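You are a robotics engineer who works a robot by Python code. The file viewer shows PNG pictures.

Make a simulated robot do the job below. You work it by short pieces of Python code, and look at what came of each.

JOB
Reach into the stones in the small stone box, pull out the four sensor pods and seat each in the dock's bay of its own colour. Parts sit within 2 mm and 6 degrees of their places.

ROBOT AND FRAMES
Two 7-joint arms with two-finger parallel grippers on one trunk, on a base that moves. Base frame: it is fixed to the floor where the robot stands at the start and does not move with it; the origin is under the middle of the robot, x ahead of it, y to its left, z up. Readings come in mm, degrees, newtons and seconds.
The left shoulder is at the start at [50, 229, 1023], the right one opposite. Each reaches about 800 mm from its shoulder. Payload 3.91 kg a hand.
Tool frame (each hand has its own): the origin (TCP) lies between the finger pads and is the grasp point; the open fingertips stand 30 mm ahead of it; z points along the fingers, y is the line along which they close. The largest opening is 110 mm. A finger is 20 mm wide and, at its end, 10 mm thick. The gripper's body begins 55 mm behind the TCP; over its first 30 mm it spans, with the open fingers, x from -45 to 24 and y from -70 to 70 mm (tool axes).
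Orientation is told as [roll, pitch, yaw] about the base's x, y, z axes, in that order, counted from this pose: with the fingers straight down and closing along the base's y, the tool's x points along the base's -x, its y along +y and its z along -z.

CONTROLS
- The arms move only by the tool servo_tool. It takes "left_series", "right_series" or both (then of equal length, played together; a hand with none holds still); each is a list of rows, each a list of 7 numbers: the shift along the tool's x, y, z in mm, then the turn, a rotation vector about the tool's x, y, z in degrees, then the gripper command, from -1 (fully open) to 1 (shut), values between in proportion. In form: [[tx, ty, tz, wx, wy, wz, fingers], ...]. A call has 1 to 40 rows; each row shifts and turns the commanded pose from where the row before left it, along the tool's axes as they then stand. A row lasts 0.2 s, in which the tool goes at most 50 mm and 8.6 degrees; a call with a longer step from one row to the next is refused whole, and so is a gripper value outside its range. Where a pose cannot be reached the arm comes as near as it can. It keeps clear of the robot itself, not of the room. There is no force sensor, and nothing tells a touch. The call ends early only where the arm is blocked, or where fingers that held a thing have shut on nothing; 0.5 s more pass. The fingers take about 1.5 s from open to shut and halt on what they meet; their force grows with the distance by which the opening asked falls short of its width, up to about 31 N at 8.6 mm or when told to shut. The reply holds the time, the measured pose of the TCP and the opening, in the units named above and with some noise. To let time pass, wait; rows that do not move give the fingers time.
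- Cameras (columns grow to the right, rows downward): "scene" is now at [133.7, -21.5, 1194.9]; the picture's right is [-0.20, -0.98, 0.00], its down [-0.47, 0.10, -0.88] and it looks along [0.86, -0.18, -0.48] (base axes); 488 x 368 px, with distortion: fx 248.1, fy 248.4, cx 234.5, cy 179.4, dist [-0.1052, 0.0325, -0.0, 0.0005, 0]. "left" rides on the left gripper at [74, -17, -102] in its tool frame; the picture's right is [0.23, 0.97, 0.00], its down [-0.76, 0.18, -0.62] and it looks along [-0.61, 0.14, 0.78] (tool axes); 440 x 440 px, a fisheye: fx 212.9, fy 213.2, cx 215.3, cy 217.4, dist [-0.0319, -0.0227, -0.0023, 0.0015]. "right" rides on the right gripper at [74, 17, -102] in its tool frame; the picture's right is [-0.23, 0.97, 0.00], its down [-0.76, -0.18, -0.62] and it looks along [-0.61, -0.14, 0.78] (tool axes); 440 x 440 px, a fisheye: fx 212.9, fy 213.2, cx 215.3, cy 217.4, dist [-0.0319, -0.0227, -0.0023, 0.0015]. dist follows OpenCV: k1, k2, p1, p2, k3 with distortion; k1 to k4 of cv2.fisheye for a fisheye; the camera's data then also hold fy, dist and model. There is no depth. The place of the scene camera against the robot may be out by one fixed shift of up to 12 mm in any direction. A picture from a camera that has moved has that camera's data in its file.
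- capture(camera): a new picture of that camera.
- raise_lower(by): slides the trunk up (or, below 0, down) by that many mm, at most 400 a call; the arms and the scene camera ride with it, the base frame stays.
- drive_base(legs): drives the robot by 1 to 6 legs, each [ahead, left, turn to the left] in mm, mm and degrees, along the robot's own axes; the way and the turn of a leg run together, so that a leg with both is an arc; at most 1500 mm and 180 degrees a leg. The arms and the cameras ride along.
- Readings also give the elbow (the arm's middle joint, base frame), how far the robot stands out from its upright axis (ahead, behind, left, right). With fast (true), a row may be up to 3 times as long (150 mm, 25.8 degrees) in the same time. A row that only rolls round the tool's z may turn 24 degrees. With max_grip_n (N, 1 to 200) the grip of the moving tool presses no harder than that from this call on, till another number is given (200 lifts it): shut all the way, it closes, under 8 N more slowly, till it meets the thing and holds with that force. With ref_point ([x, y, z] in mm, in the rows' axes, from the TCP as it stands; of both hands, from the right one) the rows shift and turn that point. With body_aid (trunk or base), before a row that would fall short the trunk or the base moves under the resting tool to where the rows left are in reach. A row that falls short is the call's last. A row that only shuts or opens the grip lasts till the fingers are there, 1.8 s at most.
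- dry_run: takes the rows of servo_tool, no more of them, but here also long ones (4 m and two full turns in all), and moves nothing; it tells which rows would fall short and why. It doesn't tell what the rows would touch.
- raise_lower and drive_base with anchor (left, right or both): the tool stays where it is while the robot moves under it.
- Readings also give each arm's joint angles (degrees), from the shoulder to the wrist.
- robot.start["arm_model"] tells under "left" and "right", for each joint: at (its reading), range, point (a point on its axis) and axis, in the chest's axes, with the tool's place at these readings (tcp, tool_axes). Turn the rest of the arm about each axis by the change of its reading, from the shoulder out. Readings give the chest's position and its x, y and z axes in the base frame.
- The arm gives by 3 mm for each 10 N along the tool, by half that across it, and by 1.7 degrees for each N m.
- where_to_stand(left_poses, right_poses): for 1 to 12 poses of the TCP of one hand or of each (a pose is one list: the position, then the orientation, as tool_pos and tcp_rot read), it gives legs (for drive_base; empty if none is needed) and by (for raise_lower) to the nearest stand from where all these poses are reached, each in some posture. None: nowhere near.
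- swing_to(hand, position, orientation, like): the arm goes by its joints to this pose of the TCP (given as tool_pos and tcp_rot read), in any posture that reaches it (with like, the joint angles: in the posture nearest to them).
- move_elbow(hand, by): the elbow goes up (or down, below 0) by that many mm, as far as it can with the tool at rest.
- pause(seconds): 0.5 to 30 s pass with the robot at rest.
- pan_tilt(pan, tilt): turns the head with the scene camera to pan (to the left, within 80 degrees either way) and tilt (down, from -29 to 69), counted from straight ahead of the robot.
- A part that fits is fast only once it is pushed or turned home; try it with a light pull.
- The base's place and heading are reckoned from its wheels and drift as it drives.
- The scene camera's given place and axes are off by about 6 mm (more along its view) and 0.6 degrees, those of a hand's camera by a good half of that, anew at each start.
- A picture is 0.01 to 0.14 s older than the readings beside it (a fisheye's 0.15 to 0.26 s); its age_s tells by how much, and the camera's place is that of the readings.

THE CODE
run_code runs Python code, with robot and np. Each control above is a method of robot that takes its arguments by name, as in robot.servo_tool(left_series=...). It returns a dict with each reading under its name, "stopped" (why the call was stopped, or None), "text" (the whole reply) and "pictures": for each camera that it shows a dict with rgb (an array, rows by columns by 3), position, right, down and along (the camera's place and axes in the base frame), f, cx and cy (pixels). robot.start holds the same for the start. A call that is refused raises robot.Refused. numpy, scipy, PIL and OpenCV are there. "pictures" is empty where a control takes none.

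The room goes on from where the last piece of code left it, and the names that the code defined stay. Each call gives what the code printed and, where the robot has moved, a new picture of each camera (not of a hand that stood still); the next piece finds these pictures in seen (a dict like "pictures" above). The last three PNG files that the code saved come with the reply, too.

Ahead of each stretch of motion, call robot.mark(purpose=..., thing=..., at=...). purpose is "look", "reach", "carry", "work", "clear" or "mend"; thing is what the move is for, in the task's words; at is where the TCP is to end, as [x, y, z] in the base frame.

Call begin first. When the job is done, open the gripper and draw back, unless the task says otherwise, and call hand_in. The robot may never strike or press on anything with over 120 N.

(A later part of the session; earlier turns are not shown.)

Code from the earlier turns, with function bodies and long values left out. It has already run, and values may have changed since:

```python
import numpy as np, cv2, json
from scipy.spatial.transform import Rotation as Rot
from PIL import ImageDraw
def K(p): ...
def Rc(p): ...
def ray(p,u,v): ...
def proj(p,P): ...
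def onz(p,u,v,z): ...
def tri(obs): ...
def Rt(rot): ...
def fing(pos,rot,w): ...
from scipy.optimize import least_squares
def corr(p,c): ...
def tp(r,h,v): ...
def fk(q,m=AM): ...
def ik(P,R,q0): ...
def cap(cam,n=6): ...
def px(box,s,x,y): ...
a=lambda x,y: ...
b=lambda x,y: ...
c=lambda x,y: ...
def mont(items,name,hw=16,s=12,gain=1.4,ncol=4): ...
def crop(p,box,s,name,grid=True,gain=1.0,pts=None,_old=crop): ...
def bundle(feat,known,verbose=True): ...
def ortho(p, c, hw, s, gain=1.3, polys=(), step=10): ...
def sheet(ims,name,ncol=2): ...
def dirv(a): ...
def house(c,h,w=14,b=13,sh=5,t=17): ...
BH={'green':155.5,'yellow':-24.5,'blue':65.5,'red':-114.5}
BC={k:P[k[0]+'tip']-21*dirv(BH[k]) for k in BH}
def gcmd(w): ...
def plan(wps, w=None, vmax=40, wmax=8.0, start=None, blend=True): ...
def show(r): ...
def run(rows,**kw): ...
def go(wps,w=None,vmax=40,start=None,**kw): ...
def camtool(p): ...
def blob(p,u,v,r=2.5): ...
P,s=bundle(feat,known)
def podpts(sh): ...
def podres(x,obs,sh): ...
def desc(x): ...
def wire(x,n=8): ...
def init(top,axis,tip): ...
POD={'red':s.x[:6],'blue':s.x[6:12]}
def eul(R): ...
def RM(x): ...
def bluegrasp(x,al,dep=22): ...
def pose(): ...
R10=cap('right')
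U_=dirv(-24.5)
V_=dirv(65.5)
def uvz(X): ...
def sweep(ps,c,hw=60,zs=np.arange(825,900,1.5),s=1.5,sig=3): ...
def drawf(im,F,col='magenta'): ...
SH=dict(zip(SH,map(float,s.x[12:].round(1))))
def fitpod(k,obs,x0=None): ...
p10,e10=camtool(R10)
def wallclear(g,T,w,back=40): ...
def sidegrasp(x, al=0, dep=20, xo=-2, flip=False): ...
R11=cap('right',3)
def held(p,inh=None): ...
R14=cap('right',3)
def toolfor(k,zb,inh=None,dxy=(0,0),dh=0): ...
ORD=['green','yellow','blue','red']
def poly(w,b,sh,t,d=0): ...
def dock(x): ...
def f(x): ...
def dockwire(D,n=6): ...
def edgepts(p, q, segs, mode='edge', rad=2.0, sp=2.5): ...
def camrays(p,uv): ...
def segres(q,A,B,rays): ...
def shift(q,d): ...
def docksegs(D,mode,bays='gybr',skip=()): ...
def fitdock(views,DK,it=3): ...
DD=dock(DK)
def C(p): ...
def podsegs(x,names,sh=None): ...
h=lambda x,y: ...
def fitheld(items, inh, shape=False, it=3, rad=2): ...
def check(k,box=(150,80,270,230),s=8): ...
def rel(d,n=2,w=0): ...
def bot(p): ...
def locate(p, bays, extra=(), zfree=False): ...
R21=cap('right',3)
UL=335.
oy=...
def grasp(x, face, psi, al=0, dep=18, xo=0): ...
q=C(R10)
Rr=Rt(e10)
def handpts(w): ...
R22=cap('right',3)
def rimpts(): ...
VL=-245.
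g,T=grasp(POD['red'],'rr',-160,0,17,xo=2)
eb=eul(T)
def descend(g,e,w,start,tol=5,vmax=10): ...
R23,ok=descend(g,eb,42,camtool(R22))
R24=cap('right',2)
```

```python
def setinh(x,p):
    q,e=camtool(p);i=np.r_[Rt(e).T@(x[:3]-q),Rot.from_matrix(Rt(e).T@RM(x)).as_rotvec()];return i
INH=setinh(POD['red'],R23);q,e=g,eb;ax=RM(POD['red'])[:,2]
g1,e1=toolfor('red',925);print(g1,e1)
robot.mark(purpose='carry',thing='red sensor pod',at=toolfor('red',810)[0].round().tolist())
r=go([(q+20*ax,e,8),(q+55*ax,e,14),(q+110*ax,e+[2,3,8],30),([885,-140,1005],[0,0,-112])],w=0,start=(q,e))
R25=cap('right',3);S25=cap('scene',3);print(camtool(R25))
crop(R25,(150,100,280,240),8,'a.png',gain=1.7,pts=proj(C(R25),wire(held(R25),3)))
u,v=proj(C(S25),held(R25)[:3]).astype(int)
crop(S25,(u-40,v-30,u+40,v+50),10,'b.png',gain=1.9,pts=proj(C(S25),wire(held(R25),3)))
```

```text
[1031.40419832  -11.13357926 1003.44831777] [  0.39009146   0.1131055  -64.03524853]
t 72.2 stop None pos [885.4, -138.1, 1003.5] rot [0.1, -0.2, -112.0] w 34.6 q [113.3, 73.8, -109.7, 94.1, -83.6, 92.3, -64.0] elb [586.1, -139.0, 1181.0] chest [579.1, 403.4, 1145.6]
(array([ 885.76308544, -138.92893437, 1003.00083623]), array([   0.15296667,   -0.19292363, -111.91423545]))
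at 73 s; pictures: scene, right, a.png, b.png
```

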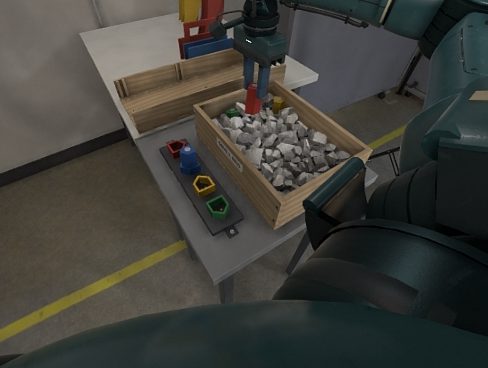

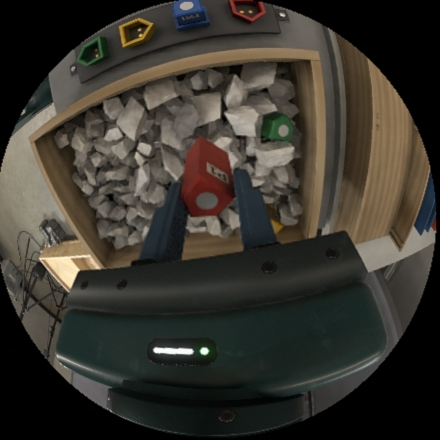

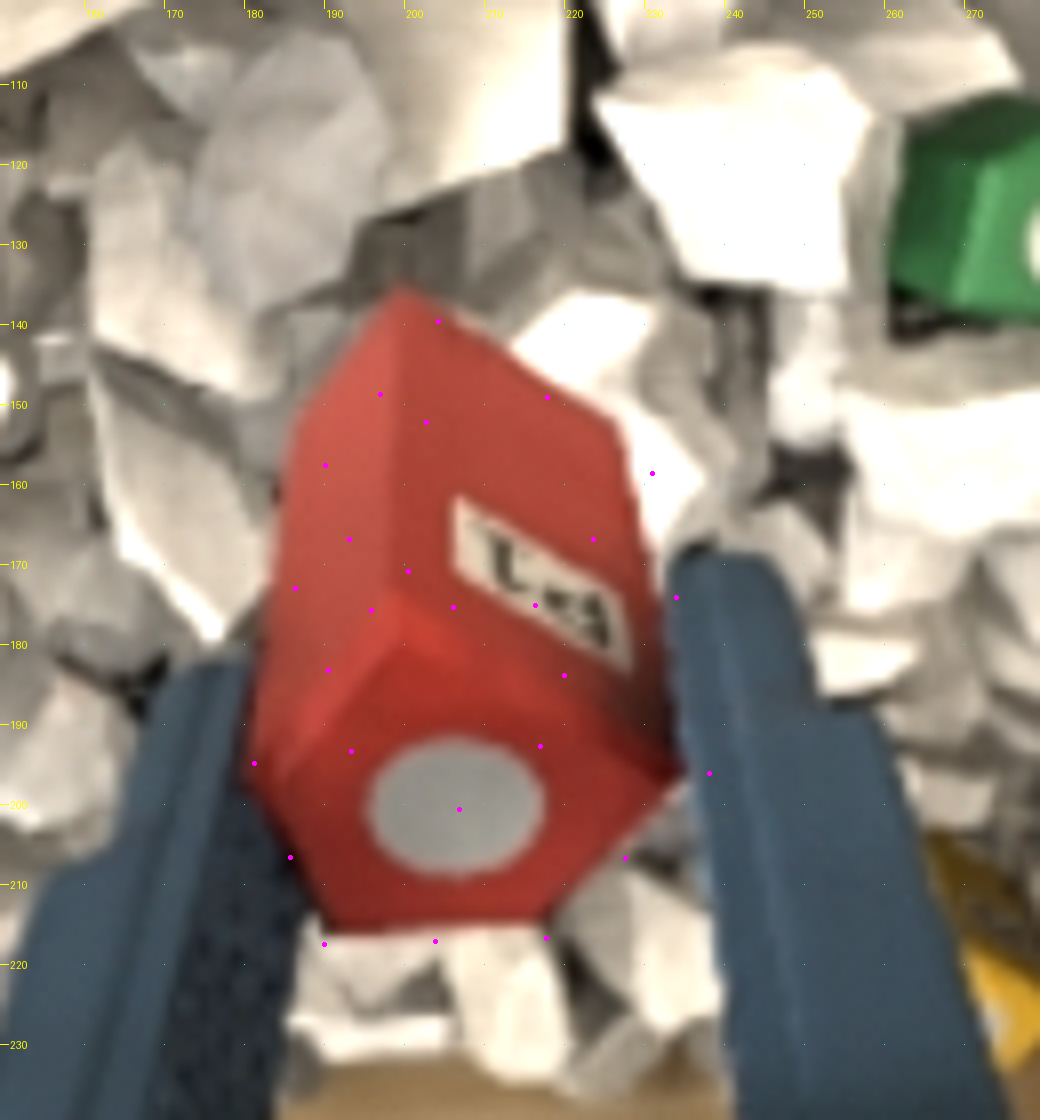

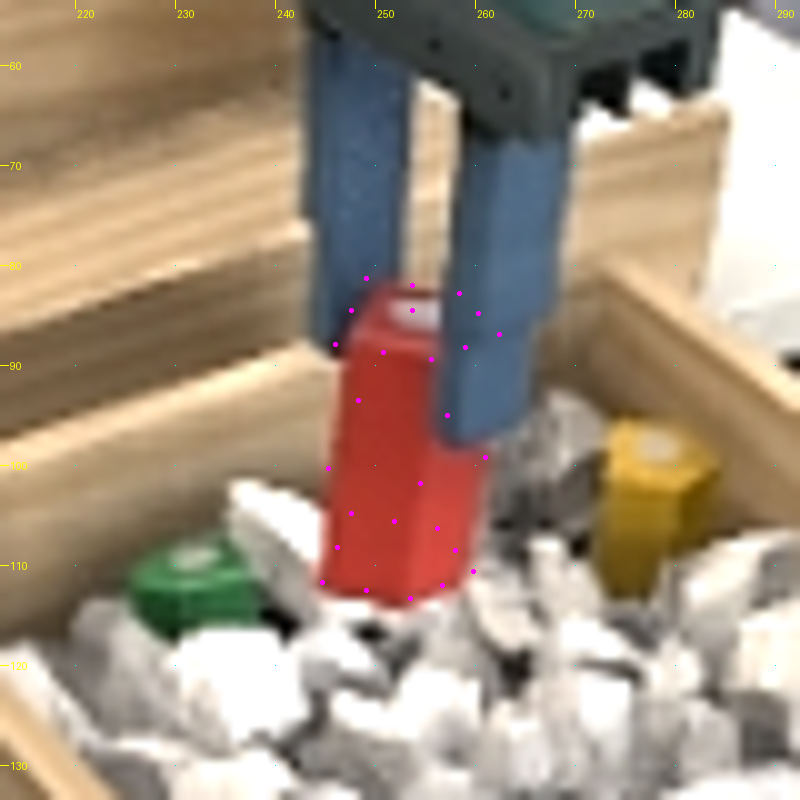

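```python
def fitheld(items,inh,face,shape=False,it=3,rad=2):
    keys=['w','b','sh','t','H'];x=np.r_[inh,[SH[k] for k in keys],np.zeros(3*len(items))];x00=x.copy()
    for j in range(it+1):
        sh=dict(SH,**dict(zip(keys,x[6:11])))
        def HX(x,i): X=held(items[i][1],x[:6]);X[:3]+=x[11+3*i:14+3*i]*(items[i][0]['cam']!='right');return X
        obs=[[camrays(p,z) for z in edgepts(p,C(p),podsegs(HX(x,i),nm,sh),rad=rad,sp=4)] if j else [] for i,(p,ph,nm,po) in enumerate(items)]
        def f(x):
            sh=dict(SH,**dict(zip(keys,x[6:11])));r=[]
            for i,((p,ph,nm,po),ob) in enumerate(zip(items,obs)):
                X=HX(x,i);q=C(p)
                for (A,B),ry in zip(podsegs(X,nm,sh),ob): r.append(segres(q,A,B,ry)/(.5 if p['cam']=='right' else .6))
                r.append(np.array(podres(X,[(p,*o) for o in po],sh))/.6)
            V=poly(sh['w'],sh['b'],sh['sh'],sh['t']);a_,b_={'side':(0,1),'rl':(1,2),'rr':(2,3),'base':(4,0)}[face]
            tg=V[b_]-V[a_];n=np.array([-tg[1],tg[0]])/np.linalg.norm(tg);d=V@n;c_=x[:3]+RM(x)@np.r_[n*(d.max()+d.min())/2,-10]
            r+= [[c_[1]/1.],np.degrees((RM(x)@np.r_[n,0])[[0,2]])/2,(x[6:11]-x00[6:11])/(.5 if shape else .01),x[11:]/1.3]
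            return np.concatenate(r)
        s=least_squares(f,x,loss='soft_l1',max_nfev=20);x=s.x
    R=RM(x);print('inh',x[:3].round(1),'axis',R[:,2].round(3),'side',R[:,1].round(3),'foot',(x[:3]-x[10]*R[:,2]).round(1),'shape',x[6:11].round(1),'off',x[11:].round(1),'rms',np.sqrt(np.mean(s.fun**2)).round(2))
    return x[:6],dict(SH,**dict(zip(keys,map(float,x[6:11]))))
h=lambda x,y:px((150,100),8,x,y)
Er=['br-br_','sr-sr_','bl-bl_','br_-bl_','br_-sr_','t-sl','sl-bl']
itR=(R25,R25,Er,[('d',*h(456,805),2),('br_',*h(401,281)),('bl_',*h(618,422)),('sr_',*h(294,424)),('t',*h(327,938)),('sl',*h(542,922))])
itS=(S25,R25,['bl-bl_','br-br_','bl_-br_','br_-sr_'],[('d',254.5,84.6),('sr_',258.7,111.8),('bl_',244.7,112.3),('br_',252.5,114.3)])
fitheld([itR,itS],INH,'rr',shape=True)
INH,_=fitheld([itR,itS],INH,'rr')
u,v=proj(C(S25),held(R25)[:3]).astype(int)
sheet([crop(R25,(165,120,265,230),7,'/tmp/t.png',gain=1.7,pts=proj(C(R25),wire(held(R25),3))),crop(S25,(u-25,v-15,u+25,v+40),14,'/tmp/t.png',gain=1.9,pts=proj(C(S25),wire(held(R25),3)))],'a.png')
print(toolfor('red',837))
```

```text
inh [ 1.4 -1.7 12.4] axis [-0.099  0.032 -0.995] side [-0.748  0.657  0.096] foot [ 8.1 -3.8 79. ] shape [14.7 12.9  7.8 19.9 67. ] off [-0.  -0.   0.   0.1  0.4 -0.3] rms 2.52
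inh [ 0.5 -2.1 13.4] axis [-0.103  0.035 -0.994] side [-0.746  0.659  0.1  ] foot [ 7.4 -4.4 79.7] shape [14.8 13.6  7.6 19.6 66.8] off [ 0.   0.   0.   0.6  0.5 -0. ] rms 2.49
(array([1030.70427437,   -8.60341465,  917.18407349]), array([  1.99688191,  -5.8960069 , -66.14657815]))
at 73 s; pictures: a.png
```

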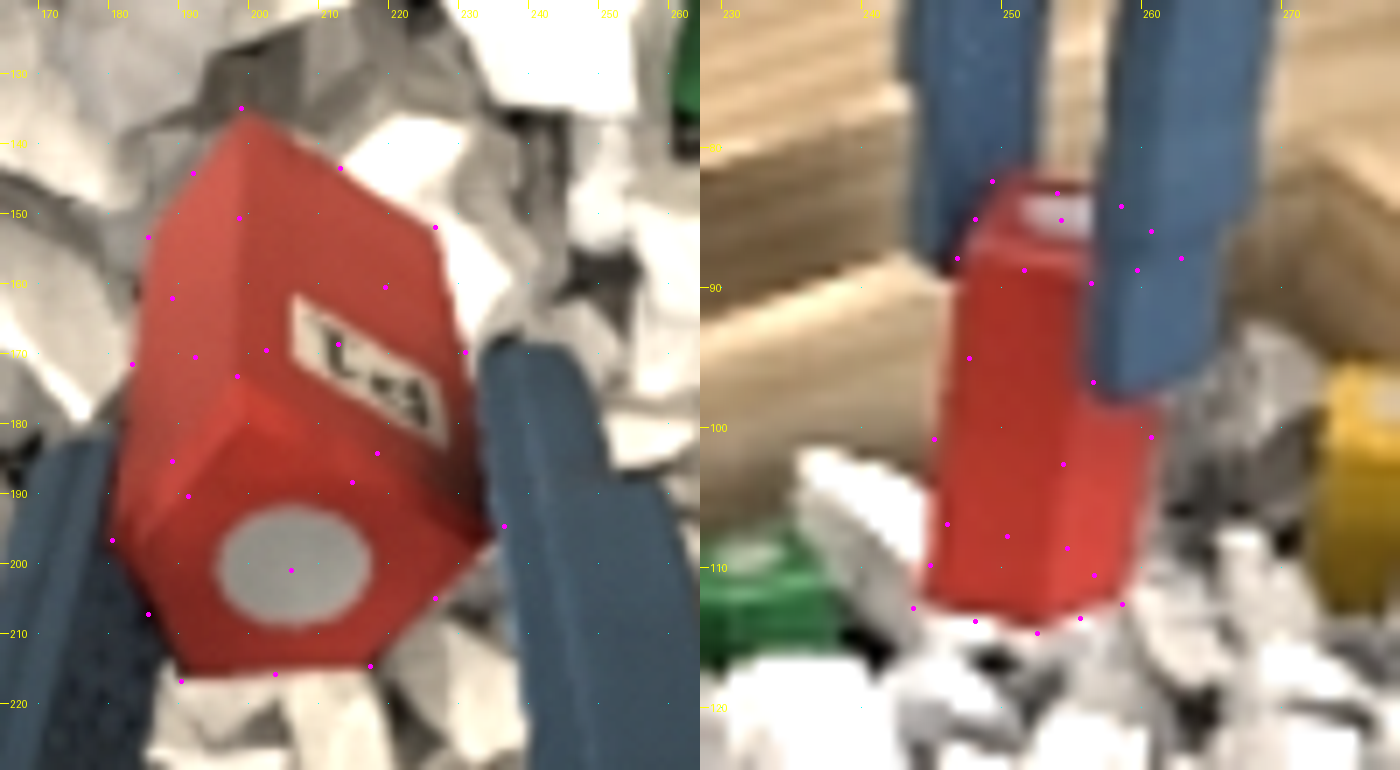

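```python
SH.update(w=14.7,b=13.0,sh=7.7,t=19.8)
for k in ORD: BC[k]=DD[k]-1.9*dirv(BH[k])
INH,_=fitheld([itR,itS],INH,'rr')
for it_ in(itR,itS): print(np.round(podres(held(R25),[(it_[0],*o) for o in it_[3]],SH),1))
g1,e1=toolfor('red',925);g2,e2=toolfor('red',865);g3,e3=toolfor('red',839)
rows=plan([(g1,e1),(g2,e2,30),(g3,e3,14)],w=0,start=camtool(R25));txt=robot.dry_run(right_series=rows)['text'];print(txt)
if 'every' in txt:
    r=run(rows);R26,S26=check('red')
```

```text
inh [ 1.6 -1.6 12.1] axis [-0.098  0.033 -0.995] side [-0.748  0.657  0.096] foot [ 8.1 -3.9 78.5] shape [14.7 13.   7.7 19.8 66.8] off [-0.   0.  -0.   0.   0.2 -0.1] rms 2.5
[-0.3  1.1 -0.7  0.4 -0.1 -0.1 -0.4  0.5 -0.1  0.2  0.3 -0.1]
[-0.6  0.2 -6.4  2.5  1.4 -5.7 -8.9 -1.7]
every row is in reach
t 75.5 stop None pos [1031.7, -10.3, 917.9] rot [2.0, -5.7, -66.6] w 34.6 q [98.9, 44.2, -110.5, 83.9, -87.8, 74.5, -89.9] elb [738.8, -87.1, 1173.2] chest [579.0, 403.4, 1145.1]
top [1028.9   -9.1  904.8] axis [-0.004 -0.     1.   ] tilt 0.2 tip [-0.424 -0.906 -0.002] head -115.1 side [ 0.906 -0.424  0.003] bottom [1029.2   -9.   838.1]
bay [1029.9   -9.4  832.5] -114.7
at 76 s; pictures: scene, right, a.png, b.png
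```

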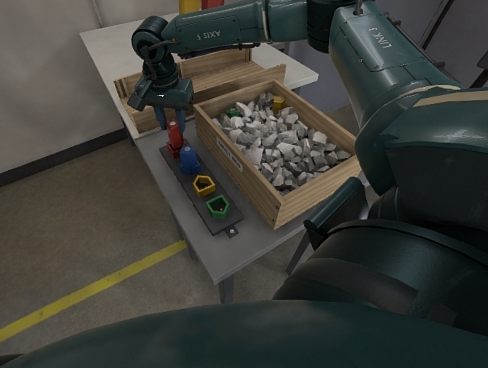

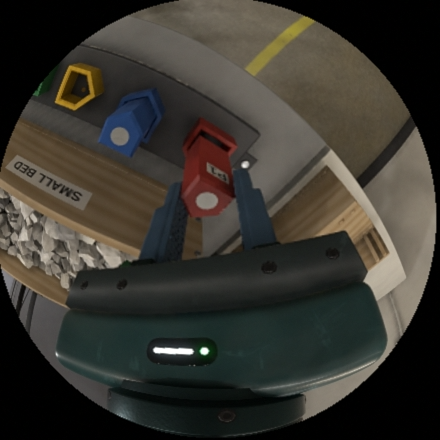

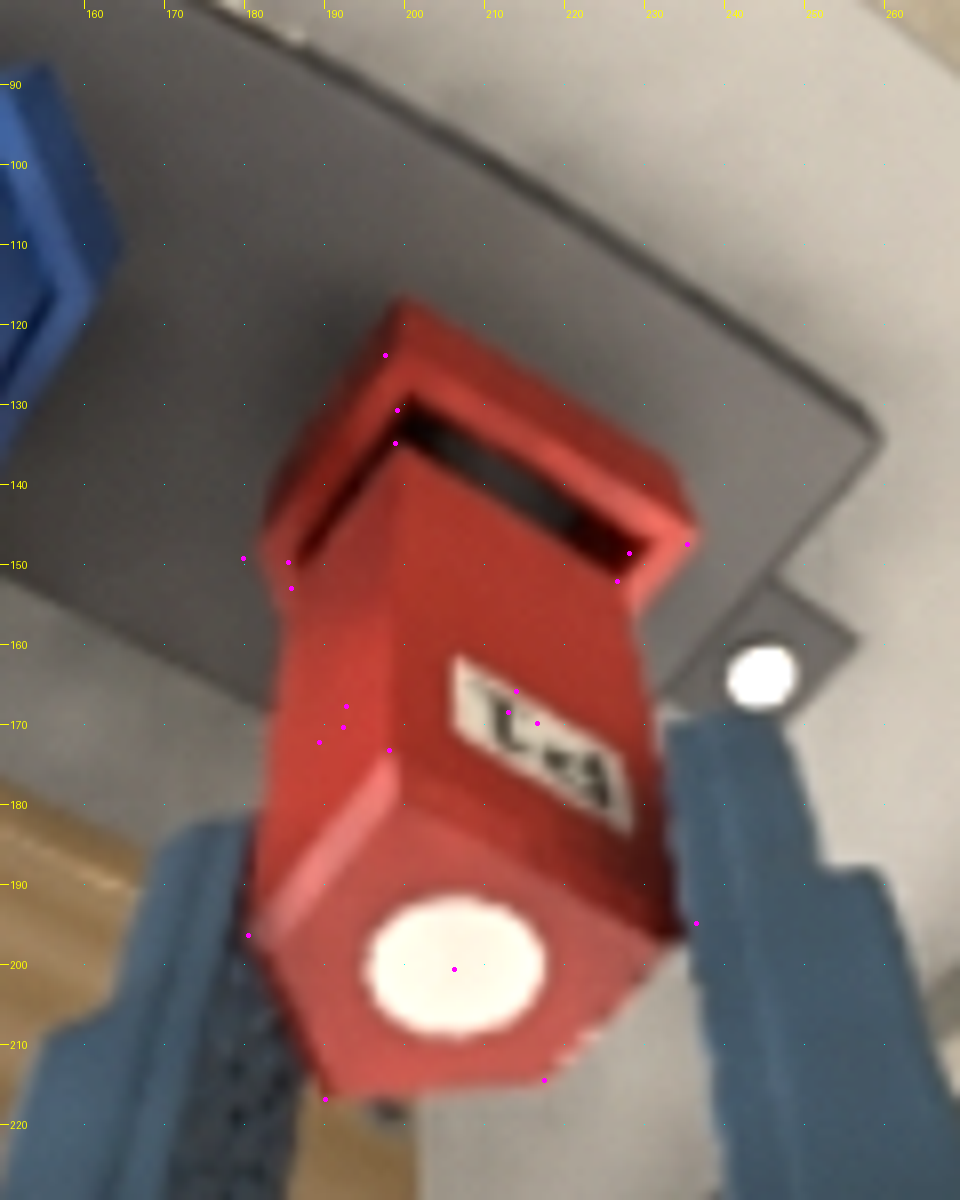

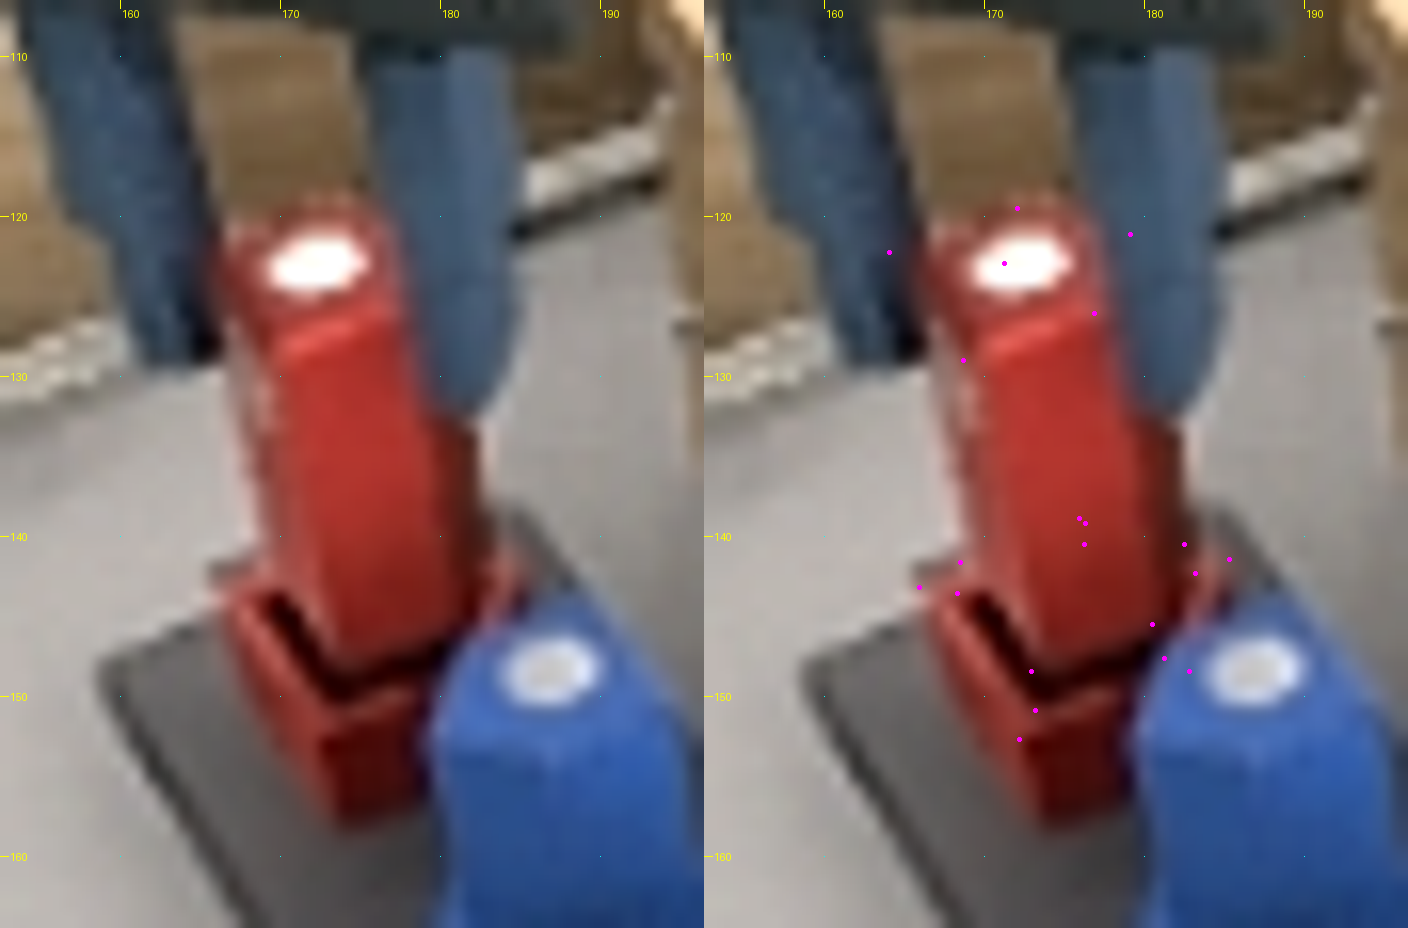

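```python
itS=(S25,R25,['br-br_','sr-sr_','br_-sr_','sr_-t_'],[('d',254.5,84.6),('t_',258.7,111.8),('br_',244.7,112.3),('sr_',252.5,114.3)])
itS2=(S26,R26,['br-br_','sr-sr_','bl-bl_','br_-sr_','bl_-br_'],[('d',172.2,123)])
INH,_=fitheld([itR,(R26,R26,Er,[]),itS,itS2],INH,'rr')
def locate(p,bays,extra=()):
    x=np.zeros(6);sg=docksegs(DD,'edge',bays)+[tuple(DD[j] for j in n.split('-')) for n in extra]
    for rad in(2.5,1.8,1.5):
        obs=[camrays(p,z) for z in edgepts(p,shift(C(p),x),sg,rad=rad)]
        def f(x):
            q=shift(C(p),x);return np.concatenate([segres(q,A,B,ry)/.5 for (A,B),ry in zip(sg,obs)]+[x/[1.5,1.5,1.2,.12,.12,.12]])
        s=least_squares(f,x,loss='soft_l1');x=s.x
    B=bot(p);B=B+x[:3]+np.cross(np.radians(x[3:]),B-p['position']);print('shift',x.round(2),'rms',np.sqrt(np.mean(s.fun**2)).round(2),'foot',B.round(1));return B,x
ex=['rbli-rbri','rbri-rsri','rbl-rbr','rbr-rsr','rbl_-rbr_','rbr_-rsr_']
B,x=locate(R26,'',ex);B,x=locate(R26,'y',ex);print(BC['red']-B)
```

```text
inh [ 1.3 -1.9 12.2] axis [-0.103  0.028 -0.994] side [-0.752  0.652  0.096] foot [ 8.2 -3.7 78.6] shape [14.7 13.   7.7 19.8 66.8] off [-0.  -0.   0.   0.  -0.  -0.  -0.8 -0.6  0.3 -1.1 -1.  -0.2] rms 0.67
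shift [-1.5  -0.88  1.9  -0.    0.01 -0.02] rms 0.72 foot [1027.7   -9.8  839.9]
shift [-1.18 -1.3   0.4   0.    0.02 -0.16] rms 0.95 foot [1027.8  -10.3  838.4]
[ 2.03714479  0.83156989 -5.89964214]
at 76 s; pictures: none, as the robot has not moved
```

```python
def relrows(ds,e,w=0): return [[*map(float,Rt(e).T@np.array(d,float)),0,0,0,gcmd(w)] for d in ds]
def insert(k,dxy,z,e):
    r=run(relrows([[dxy[0],dxy[1],-1],[0,0,-(z-825)/2],[0,0,-(z-825)/2]],e))
    p=cap('right',1);b=bot(p);print('after entry',b)
    if b[2]<827.5 and not r['stopped']:
        robot.mark(purpose='work',thing=k+' sensor pod',at=toolfor(k,810)[0].round().tolist())
        r=run(relrows([[0,0,-8],[0,0,-7],[0,0,-4.5]],e))
insert('red',(2.0,0.6),839,e3)
R27,S27=check('red');locate(R27,'y',ex)
```

```text
t 76.7 stop None pos [1033.8, -9.9, 902.2] rot [2.1, -5.3, -66.3] w 34.6 q [97.1, 43.6, -110.6, 82.9, -88.2, 73.0, -90.2] elb [742.3, -83.7, 1166.3] chest [579.3, 403.5, 1145.0]
after entry [1031.4   -8.1  822.3]
t 77.7 stop None pos [1033.6, -8.4, 890.5] rot [1.9, -5.7, -66.4] w 34.6 q [95.7, 42.9, -110.9, 82.1, -89.2, 71.9, -89.8] elb [742.8, -83.3, 1161.2] chest [578.2, 404.7, 1143.9]
top [1032.2   -7.9  878. ] axis [-0.004 -0.004  1.   ] tilt 0.3 tip [-0.43  -0.903 -0.005] head -115.5 side [ 0.903 -0.43   0.002] bottom [1032.4   -7.6  811.2]
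bay [1029.9   -9.4  832.5] -114.7
shift [-0.73  0.06 -3.17  0.04  0.05  0.06] rms 1.11 foot [1031.6   -7.4  808. ]
at 78 s; pictures: scene, right, a.png, b.png
```

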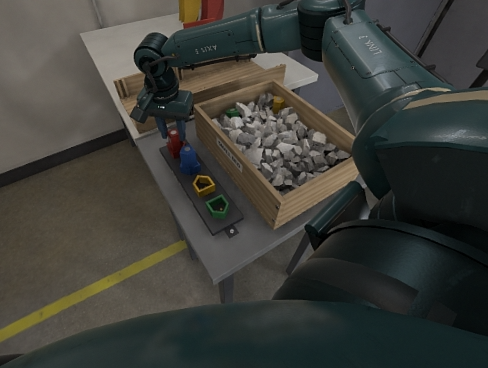

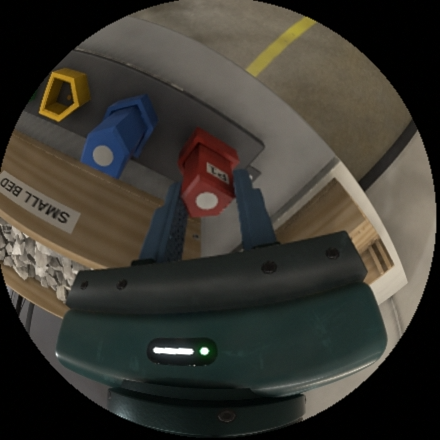

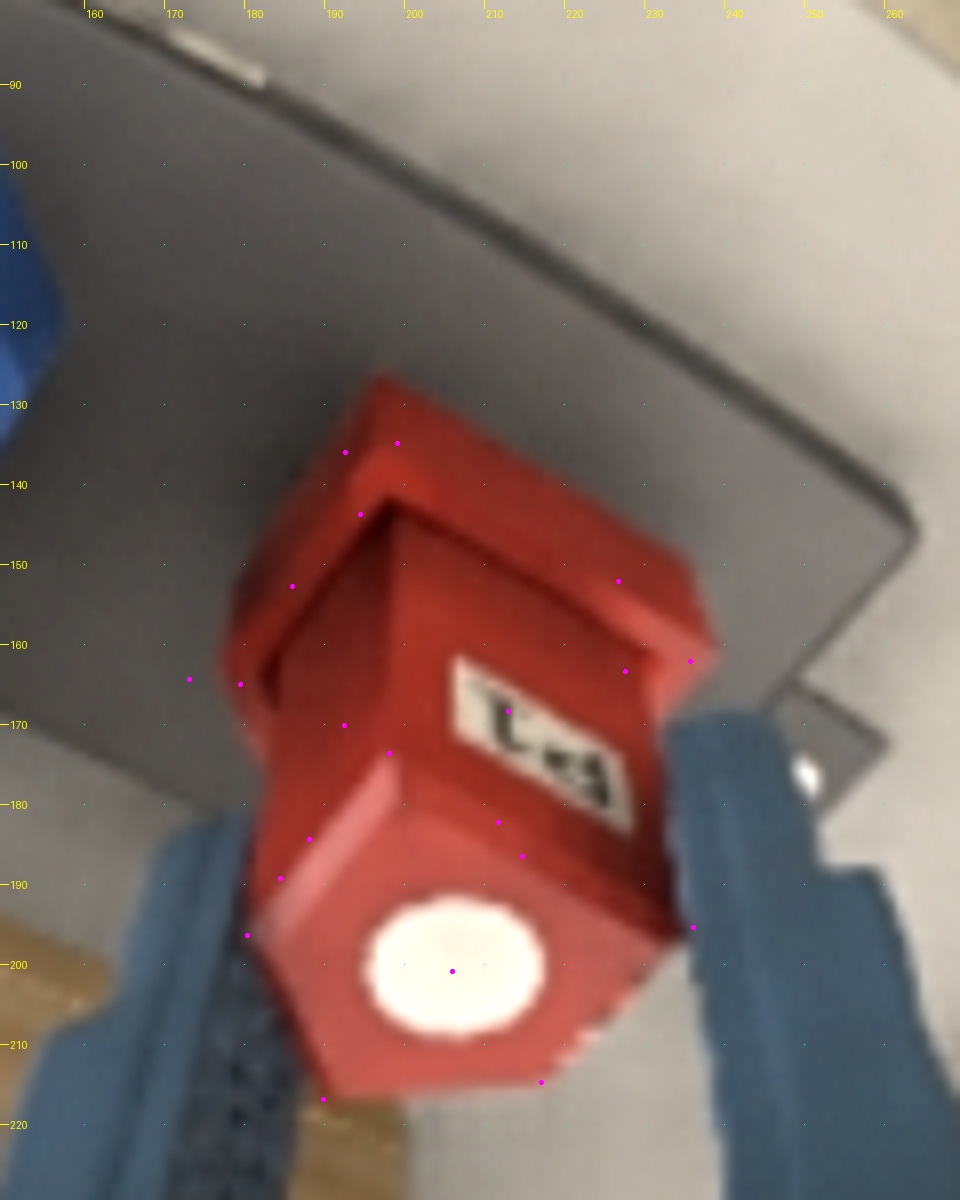

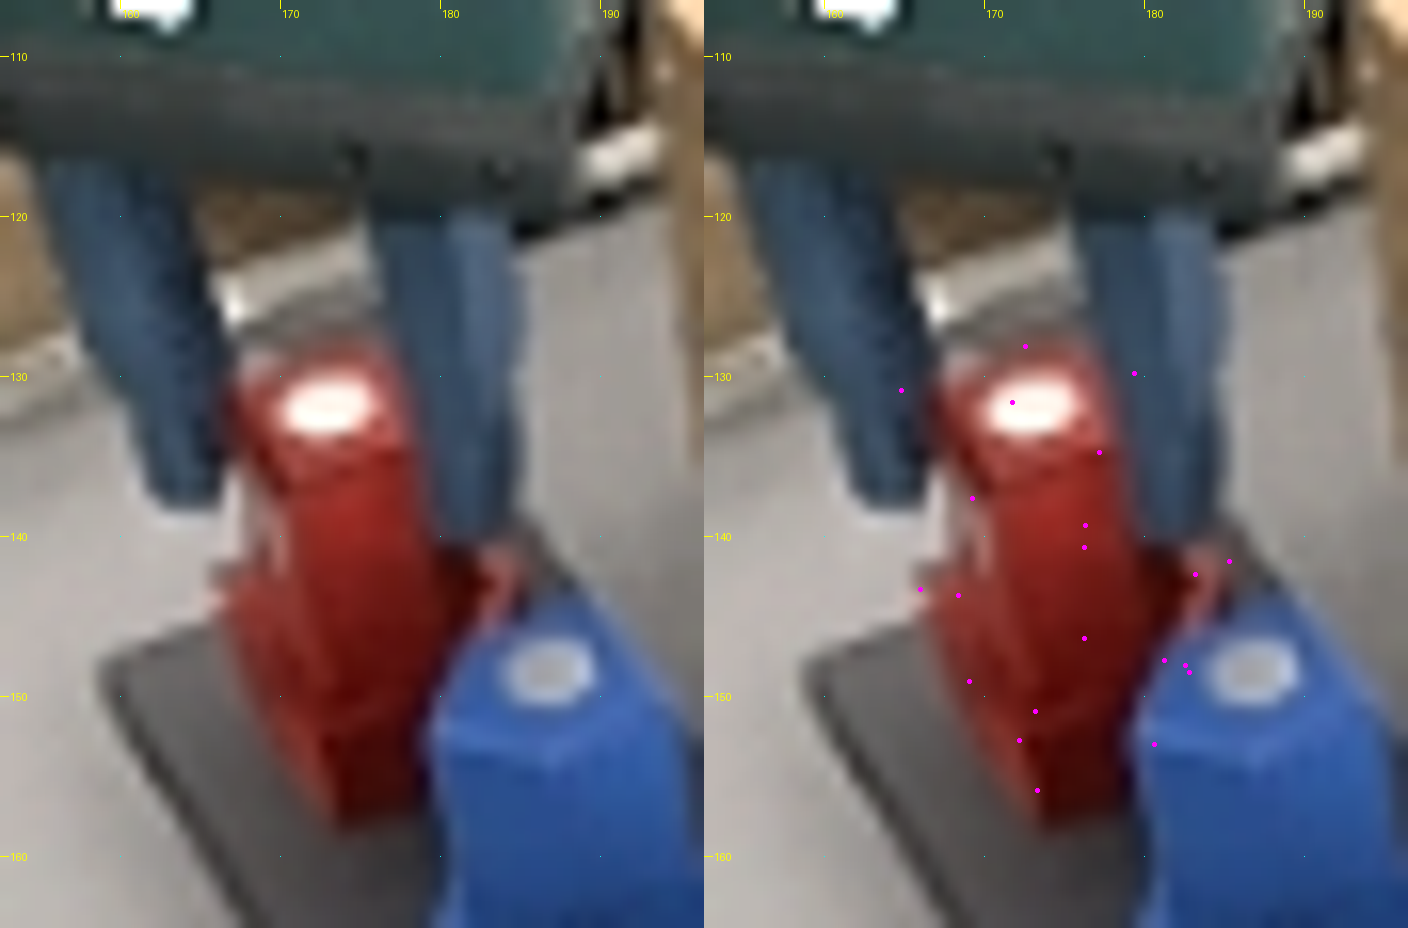

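```python
sheet([crop(R22,(295,25,385,115),7,'/tmp/t.png',gain=1.6,pts=proj(C(R22),wire(POD['yellow'],3))),crop(R25,(235,85,325,175),7,'/tmp/t.png',gain=1.4,pts=proj(C(R25),np.r_[wire(POD['green'],3),rimpts()]))],'a.png')
g,T=grasp(POD['yellow'],'rr',-110,5,17,xo=3);eb=eul(T);print(g,eb,wallclear(g,T,42))
drawf(sweep([R21,R22],POD['yellow'][:2],hw=50),fing(g,eb,42)).save('b.png')
im=sweep([R21,R25],POD['green'][:2],hw=60,zs=np.arange(825,910,1.5))
for fc,col in(('side','magenta'),('rl','cyan'),('rr','orange'),('base','blue')):
    g_,T_=grasp(POD['green'],fc,-140,0,17);print(fc,eul(T_).round(),wallclear(g_,T_,38 if fc=='side' else 42),fing(g_,eul(T_),40)[:,2].round());drawf(im,fing(g_,eul(T_),38 if fc=='side' else 42),col)
ImageDraw.Draw(im).line([im.T(*(P['biNL']+UL*U_+v*V_)[:2]) for v in(0,VL)],fill='white',width=2)
im.save('c.png')
```

```text
[ 886.03782919 -287.07217507  889.87632456] [  -1.90019625   -8.28201873 -106.33124122] 4.0
side [ -14.   -4. -135.] -10.5 [868. 871. 867. 870. 859. 856. 857. 855.]
rl [  -6.  -13. -185.] -0.7 [866. 867. 861. 863. 862. 861. 857. 856.]
rr [-12.   8. -86.] -8.8 [866. 868. 869. 871. 858. 856. 861. 859.]
base [   4.  -14. -226.] 0.4 [864. 863. 859. 858. 866. 867. 861. 862.]
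at 78 s; pictures: a.png, b.png, c.png
```

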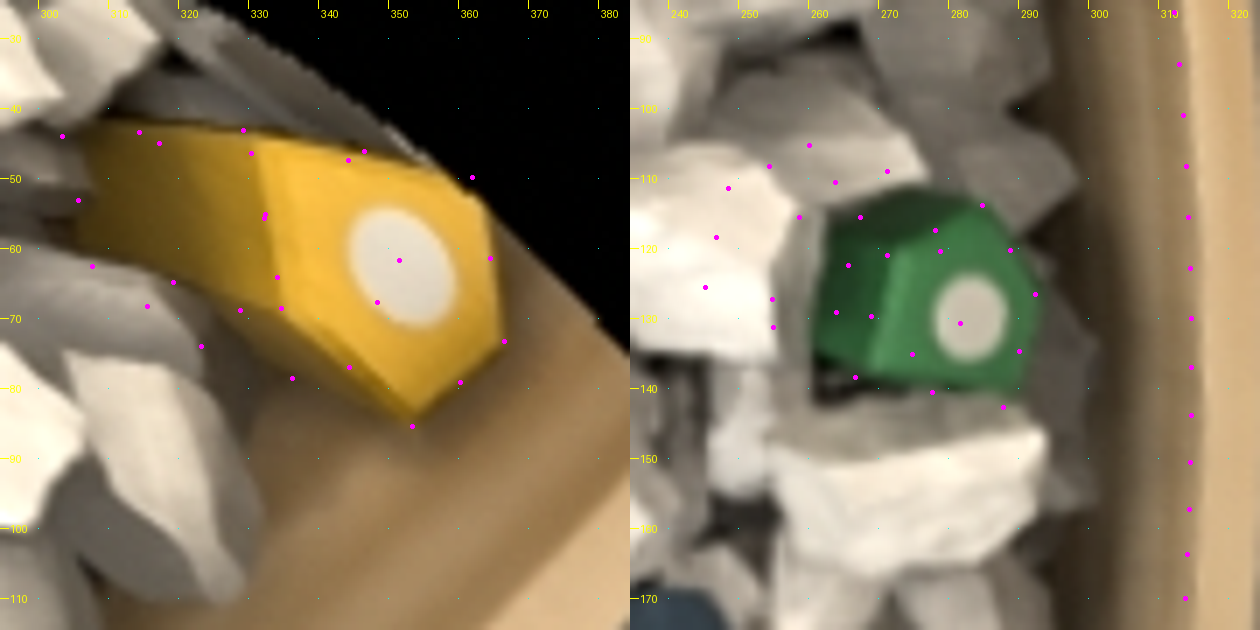

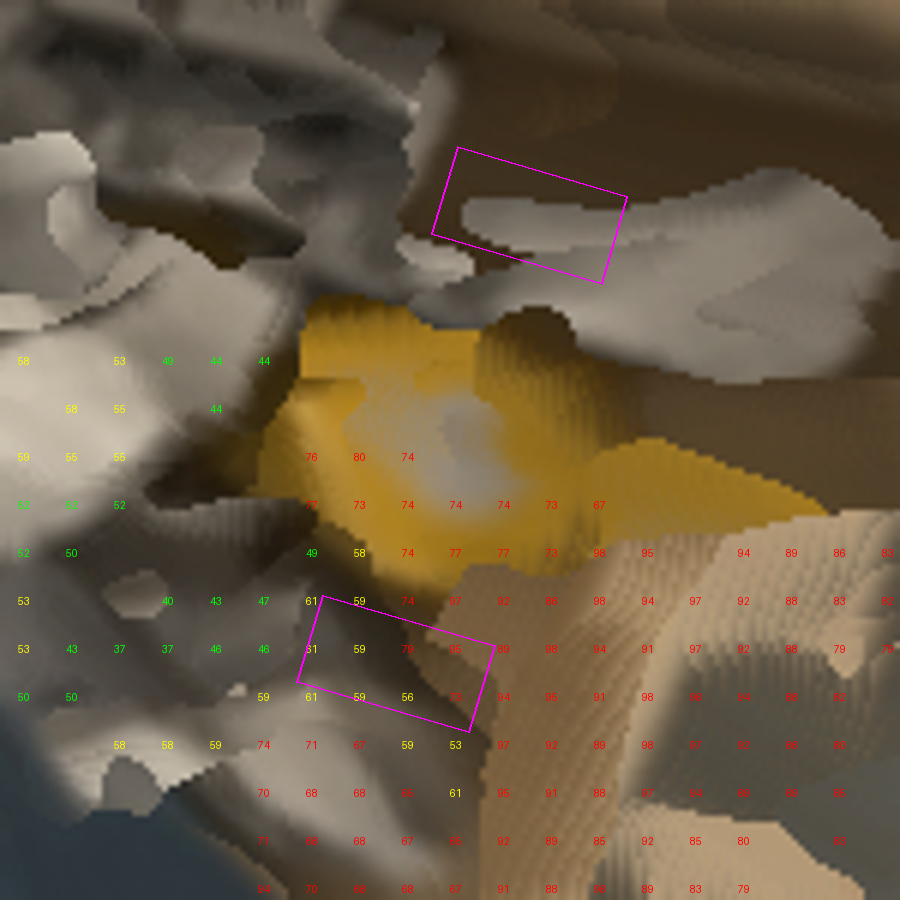

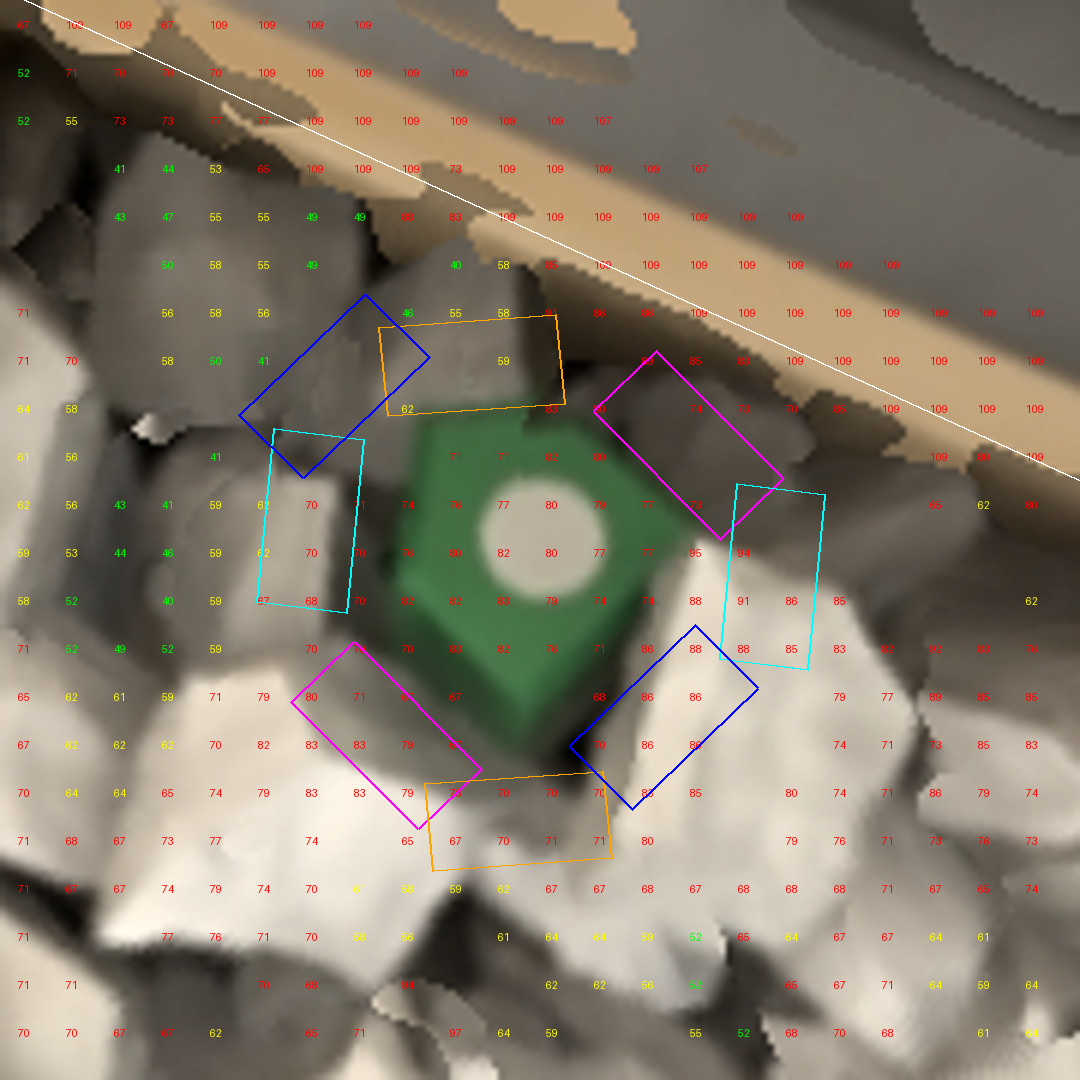

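```python
h=lambda x,y:px((295,25),7,x,y)
oy2=oy+[(R22,'d',*h(401,267),2),(R22,'t',*h(412,423)),(R22,'sl',*h(505,346)),(R22,'sr',*h(279,311)),(R22,'br',*h(254,136)),(R22,'br-br_',*h(110,119)),(R22,'t-t_',*h(260,352))]
fitpod('yellow',oy2)
g,T=grasp(POD['yellow'],'rr',-110,4,17,xo=3);eb=eul(T);print(g,eb,wallclear(g,T,42))
q,e=camtool(R27)
rows=plan([(q+[0,0,35],e,20),(q+[-5,-8,75],e),(g+[8,25,70],eb),(g-37*T[:,2]+2*V_,eb,20)],w=43,start=(q,e))
txt=robot.dry_run(right_series=rows+[[0,0,37,0,0,0,0]])['text'];print(txt)
if 'every' in txt:
    robot.mark(purpose='clear',thing='red sensor pod',at=(q+[0,0,70]).round().tolist())
    r=run(relrows([[0,0,6]],e)+[[0,0,0,0,0,0,gcmd(43)]])
    robot.mark(purpose='reach',thing='yellow sensor pod',at=g.round().tolist())
    r=run(rows)
    R28=cap('right',3);S28=cap('scene',3);print(camtool(R28))
    crop(R28,(130,90,330,260),7,'a.png',gain=1.6,pts=proj(C(R28),np.r_[wire(POD['yellow'],3),fing(g,eb,42),rimpts()]))
    drawf(sweep([R28,R21],POD['yellow'][:2],hw=50),fing(g,eb,42)).save('b.png')
```

```text
[-1.1  0.8  1.   0.9  0.9  0.9  0.5  0.4 -0.  -0.3  0.2  0.9 -2.3  0.6
 -0.9  1.  -0.4  0.5 -0.4 -0.6  0.9 -0.4  0.2 -0.5  0.1 -0.7 -0.4  0.5
 -0.5 -0.5  0.6  0.1 -0.6 -0.2  0.3  0.5]
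top [ 882.5 -290.1  876.7] axis [0.007 0.003 1.   ] tilt 0.4 tip [-0.92  -0.391  0.007] head -157.0 side [ 0.391 -0.92  -0.   ] bottom [ 882.  -290.3  810. ]
[ 885.08755068 -288.74388981  889.625041  ] [  -0.32967553   -4.24927519 -106.42196898] 4.2
every row is in reach
t 79.0 stop None pos [1033.8, -9.7, 890.8] rot [2.2, -5.6, -66.4] w 42.4 q [95.6, 43.2, -110.7, 82.2, -89.2, 71.6, -90.1] elb [740.5, -85.9, 1159.9] chest [578.0, 403.2, 1143.5]
t 82.0 stop None pos [885.9, -287.9, 926.5] rot [-0.5, -4.0, -106.1] w 42.4 q [99.1, 66.5, -111.2, 58.9, -84.2, 80.8, -97.6] elb [628.7, -133.5, 1160.6] chest [580.0, 404.1, 1145.8]
(array([ 885.56939016, -288.6338486 ,  926.33611101]), array([  -0.47274801,   -4.22014417, -106.0841775 ]))
at 83 s; pictures: scene, right, a.png, b.png
```

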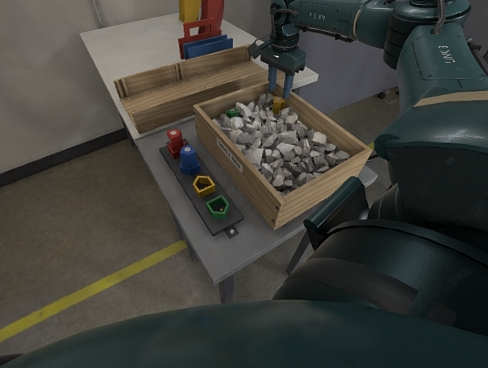

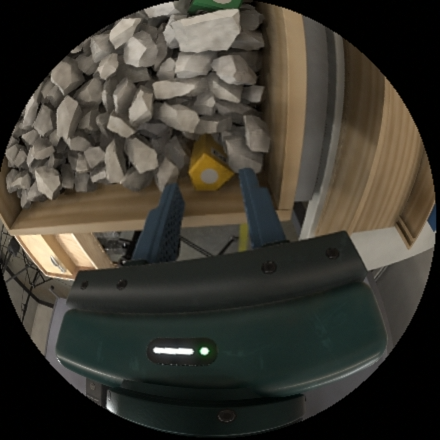

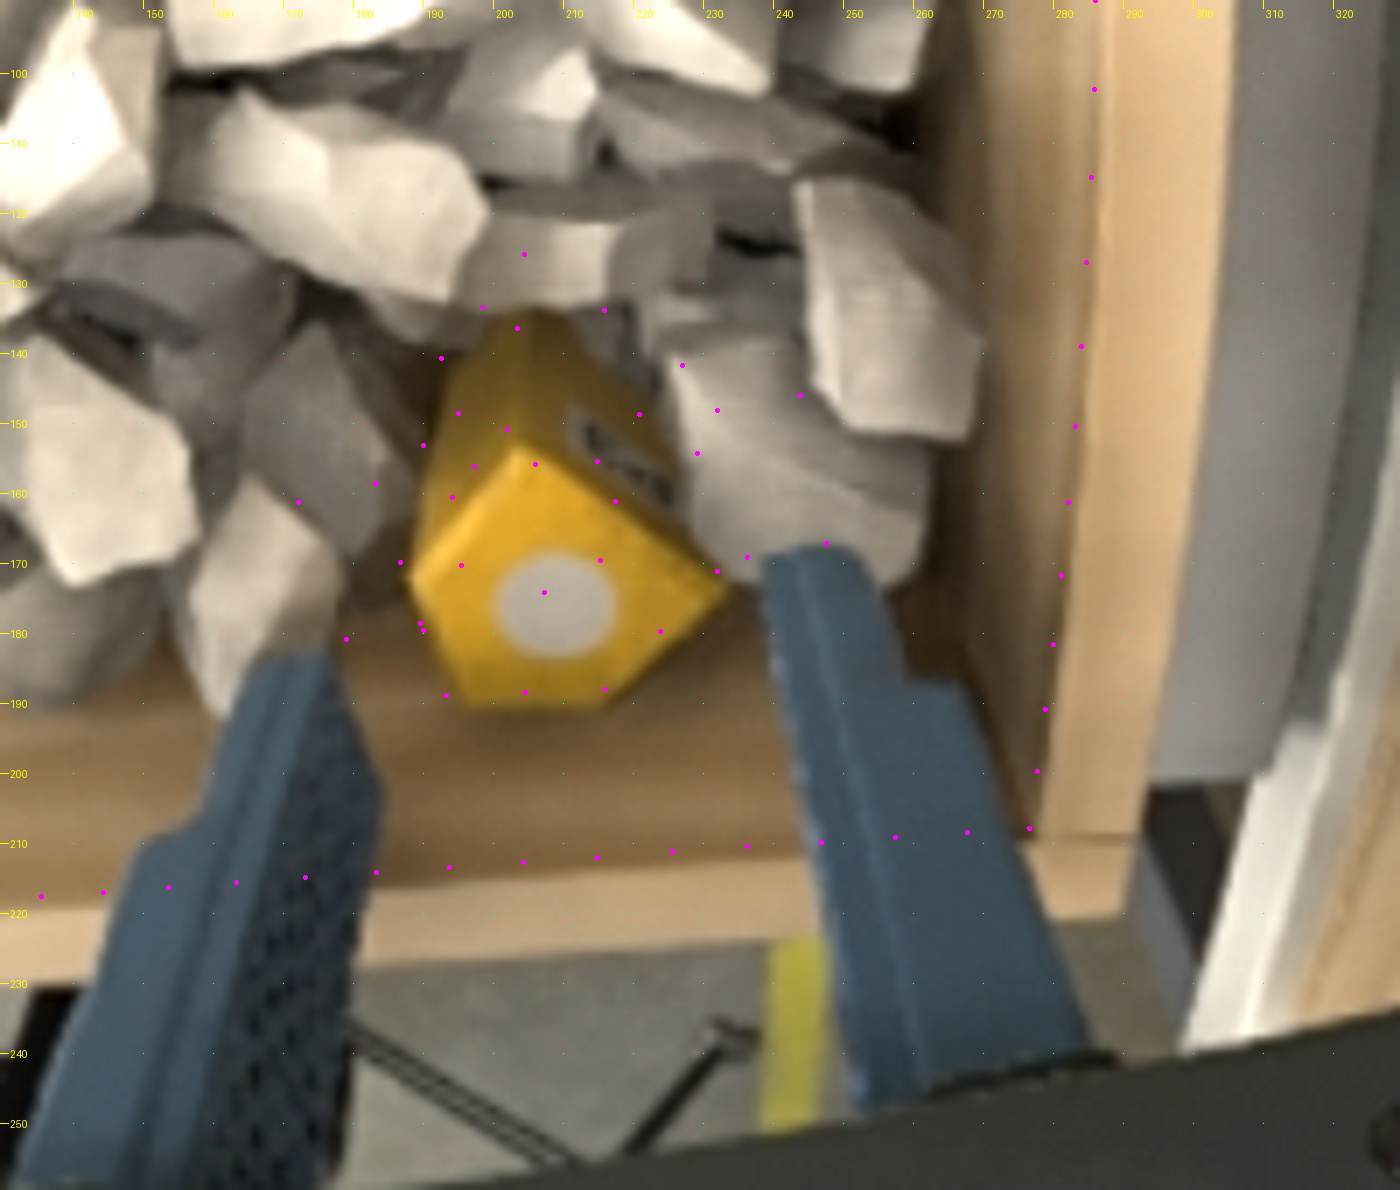

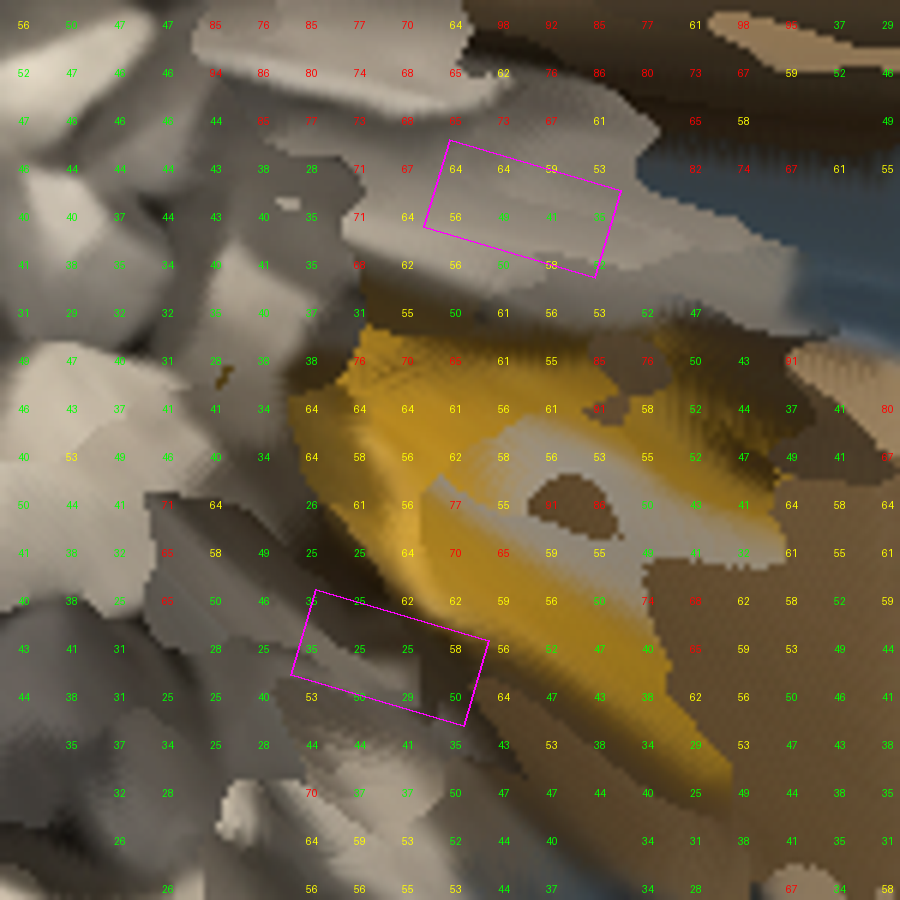

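```python
zs=np.arange(845,886,10)
E1=np.array([onz(C(R28),u,v,z) for u,v in[(225,140)] for z in zs]);E2=np.array([onz(C(R28),u,v,z) for u,v in[(230,166)] for z in zs])
sheet([crop(R22,(295,10,375,90),8,'/tmp/t.png',gain=2,pts=proj(C(R22),np.r_[E1,E2])),crop(S27,(250,78,290,118),16,'/tmp/t.png',gain=2,pts=proj(C(S27),np.r_[E1,E2])),crop(R14,(230,-20,310,60),8,'/tmp/t.png',gain=2,pts=proj(C(R14),np.r_[E1,E2])),crop(R21,(265,115,345,195),8,'/tmp/t.png',gain=1.6,pts=proj(C(R21),np.r_[E1,E2]))],'a.png')
```

```text
at 83 s; pictures: a.png
```

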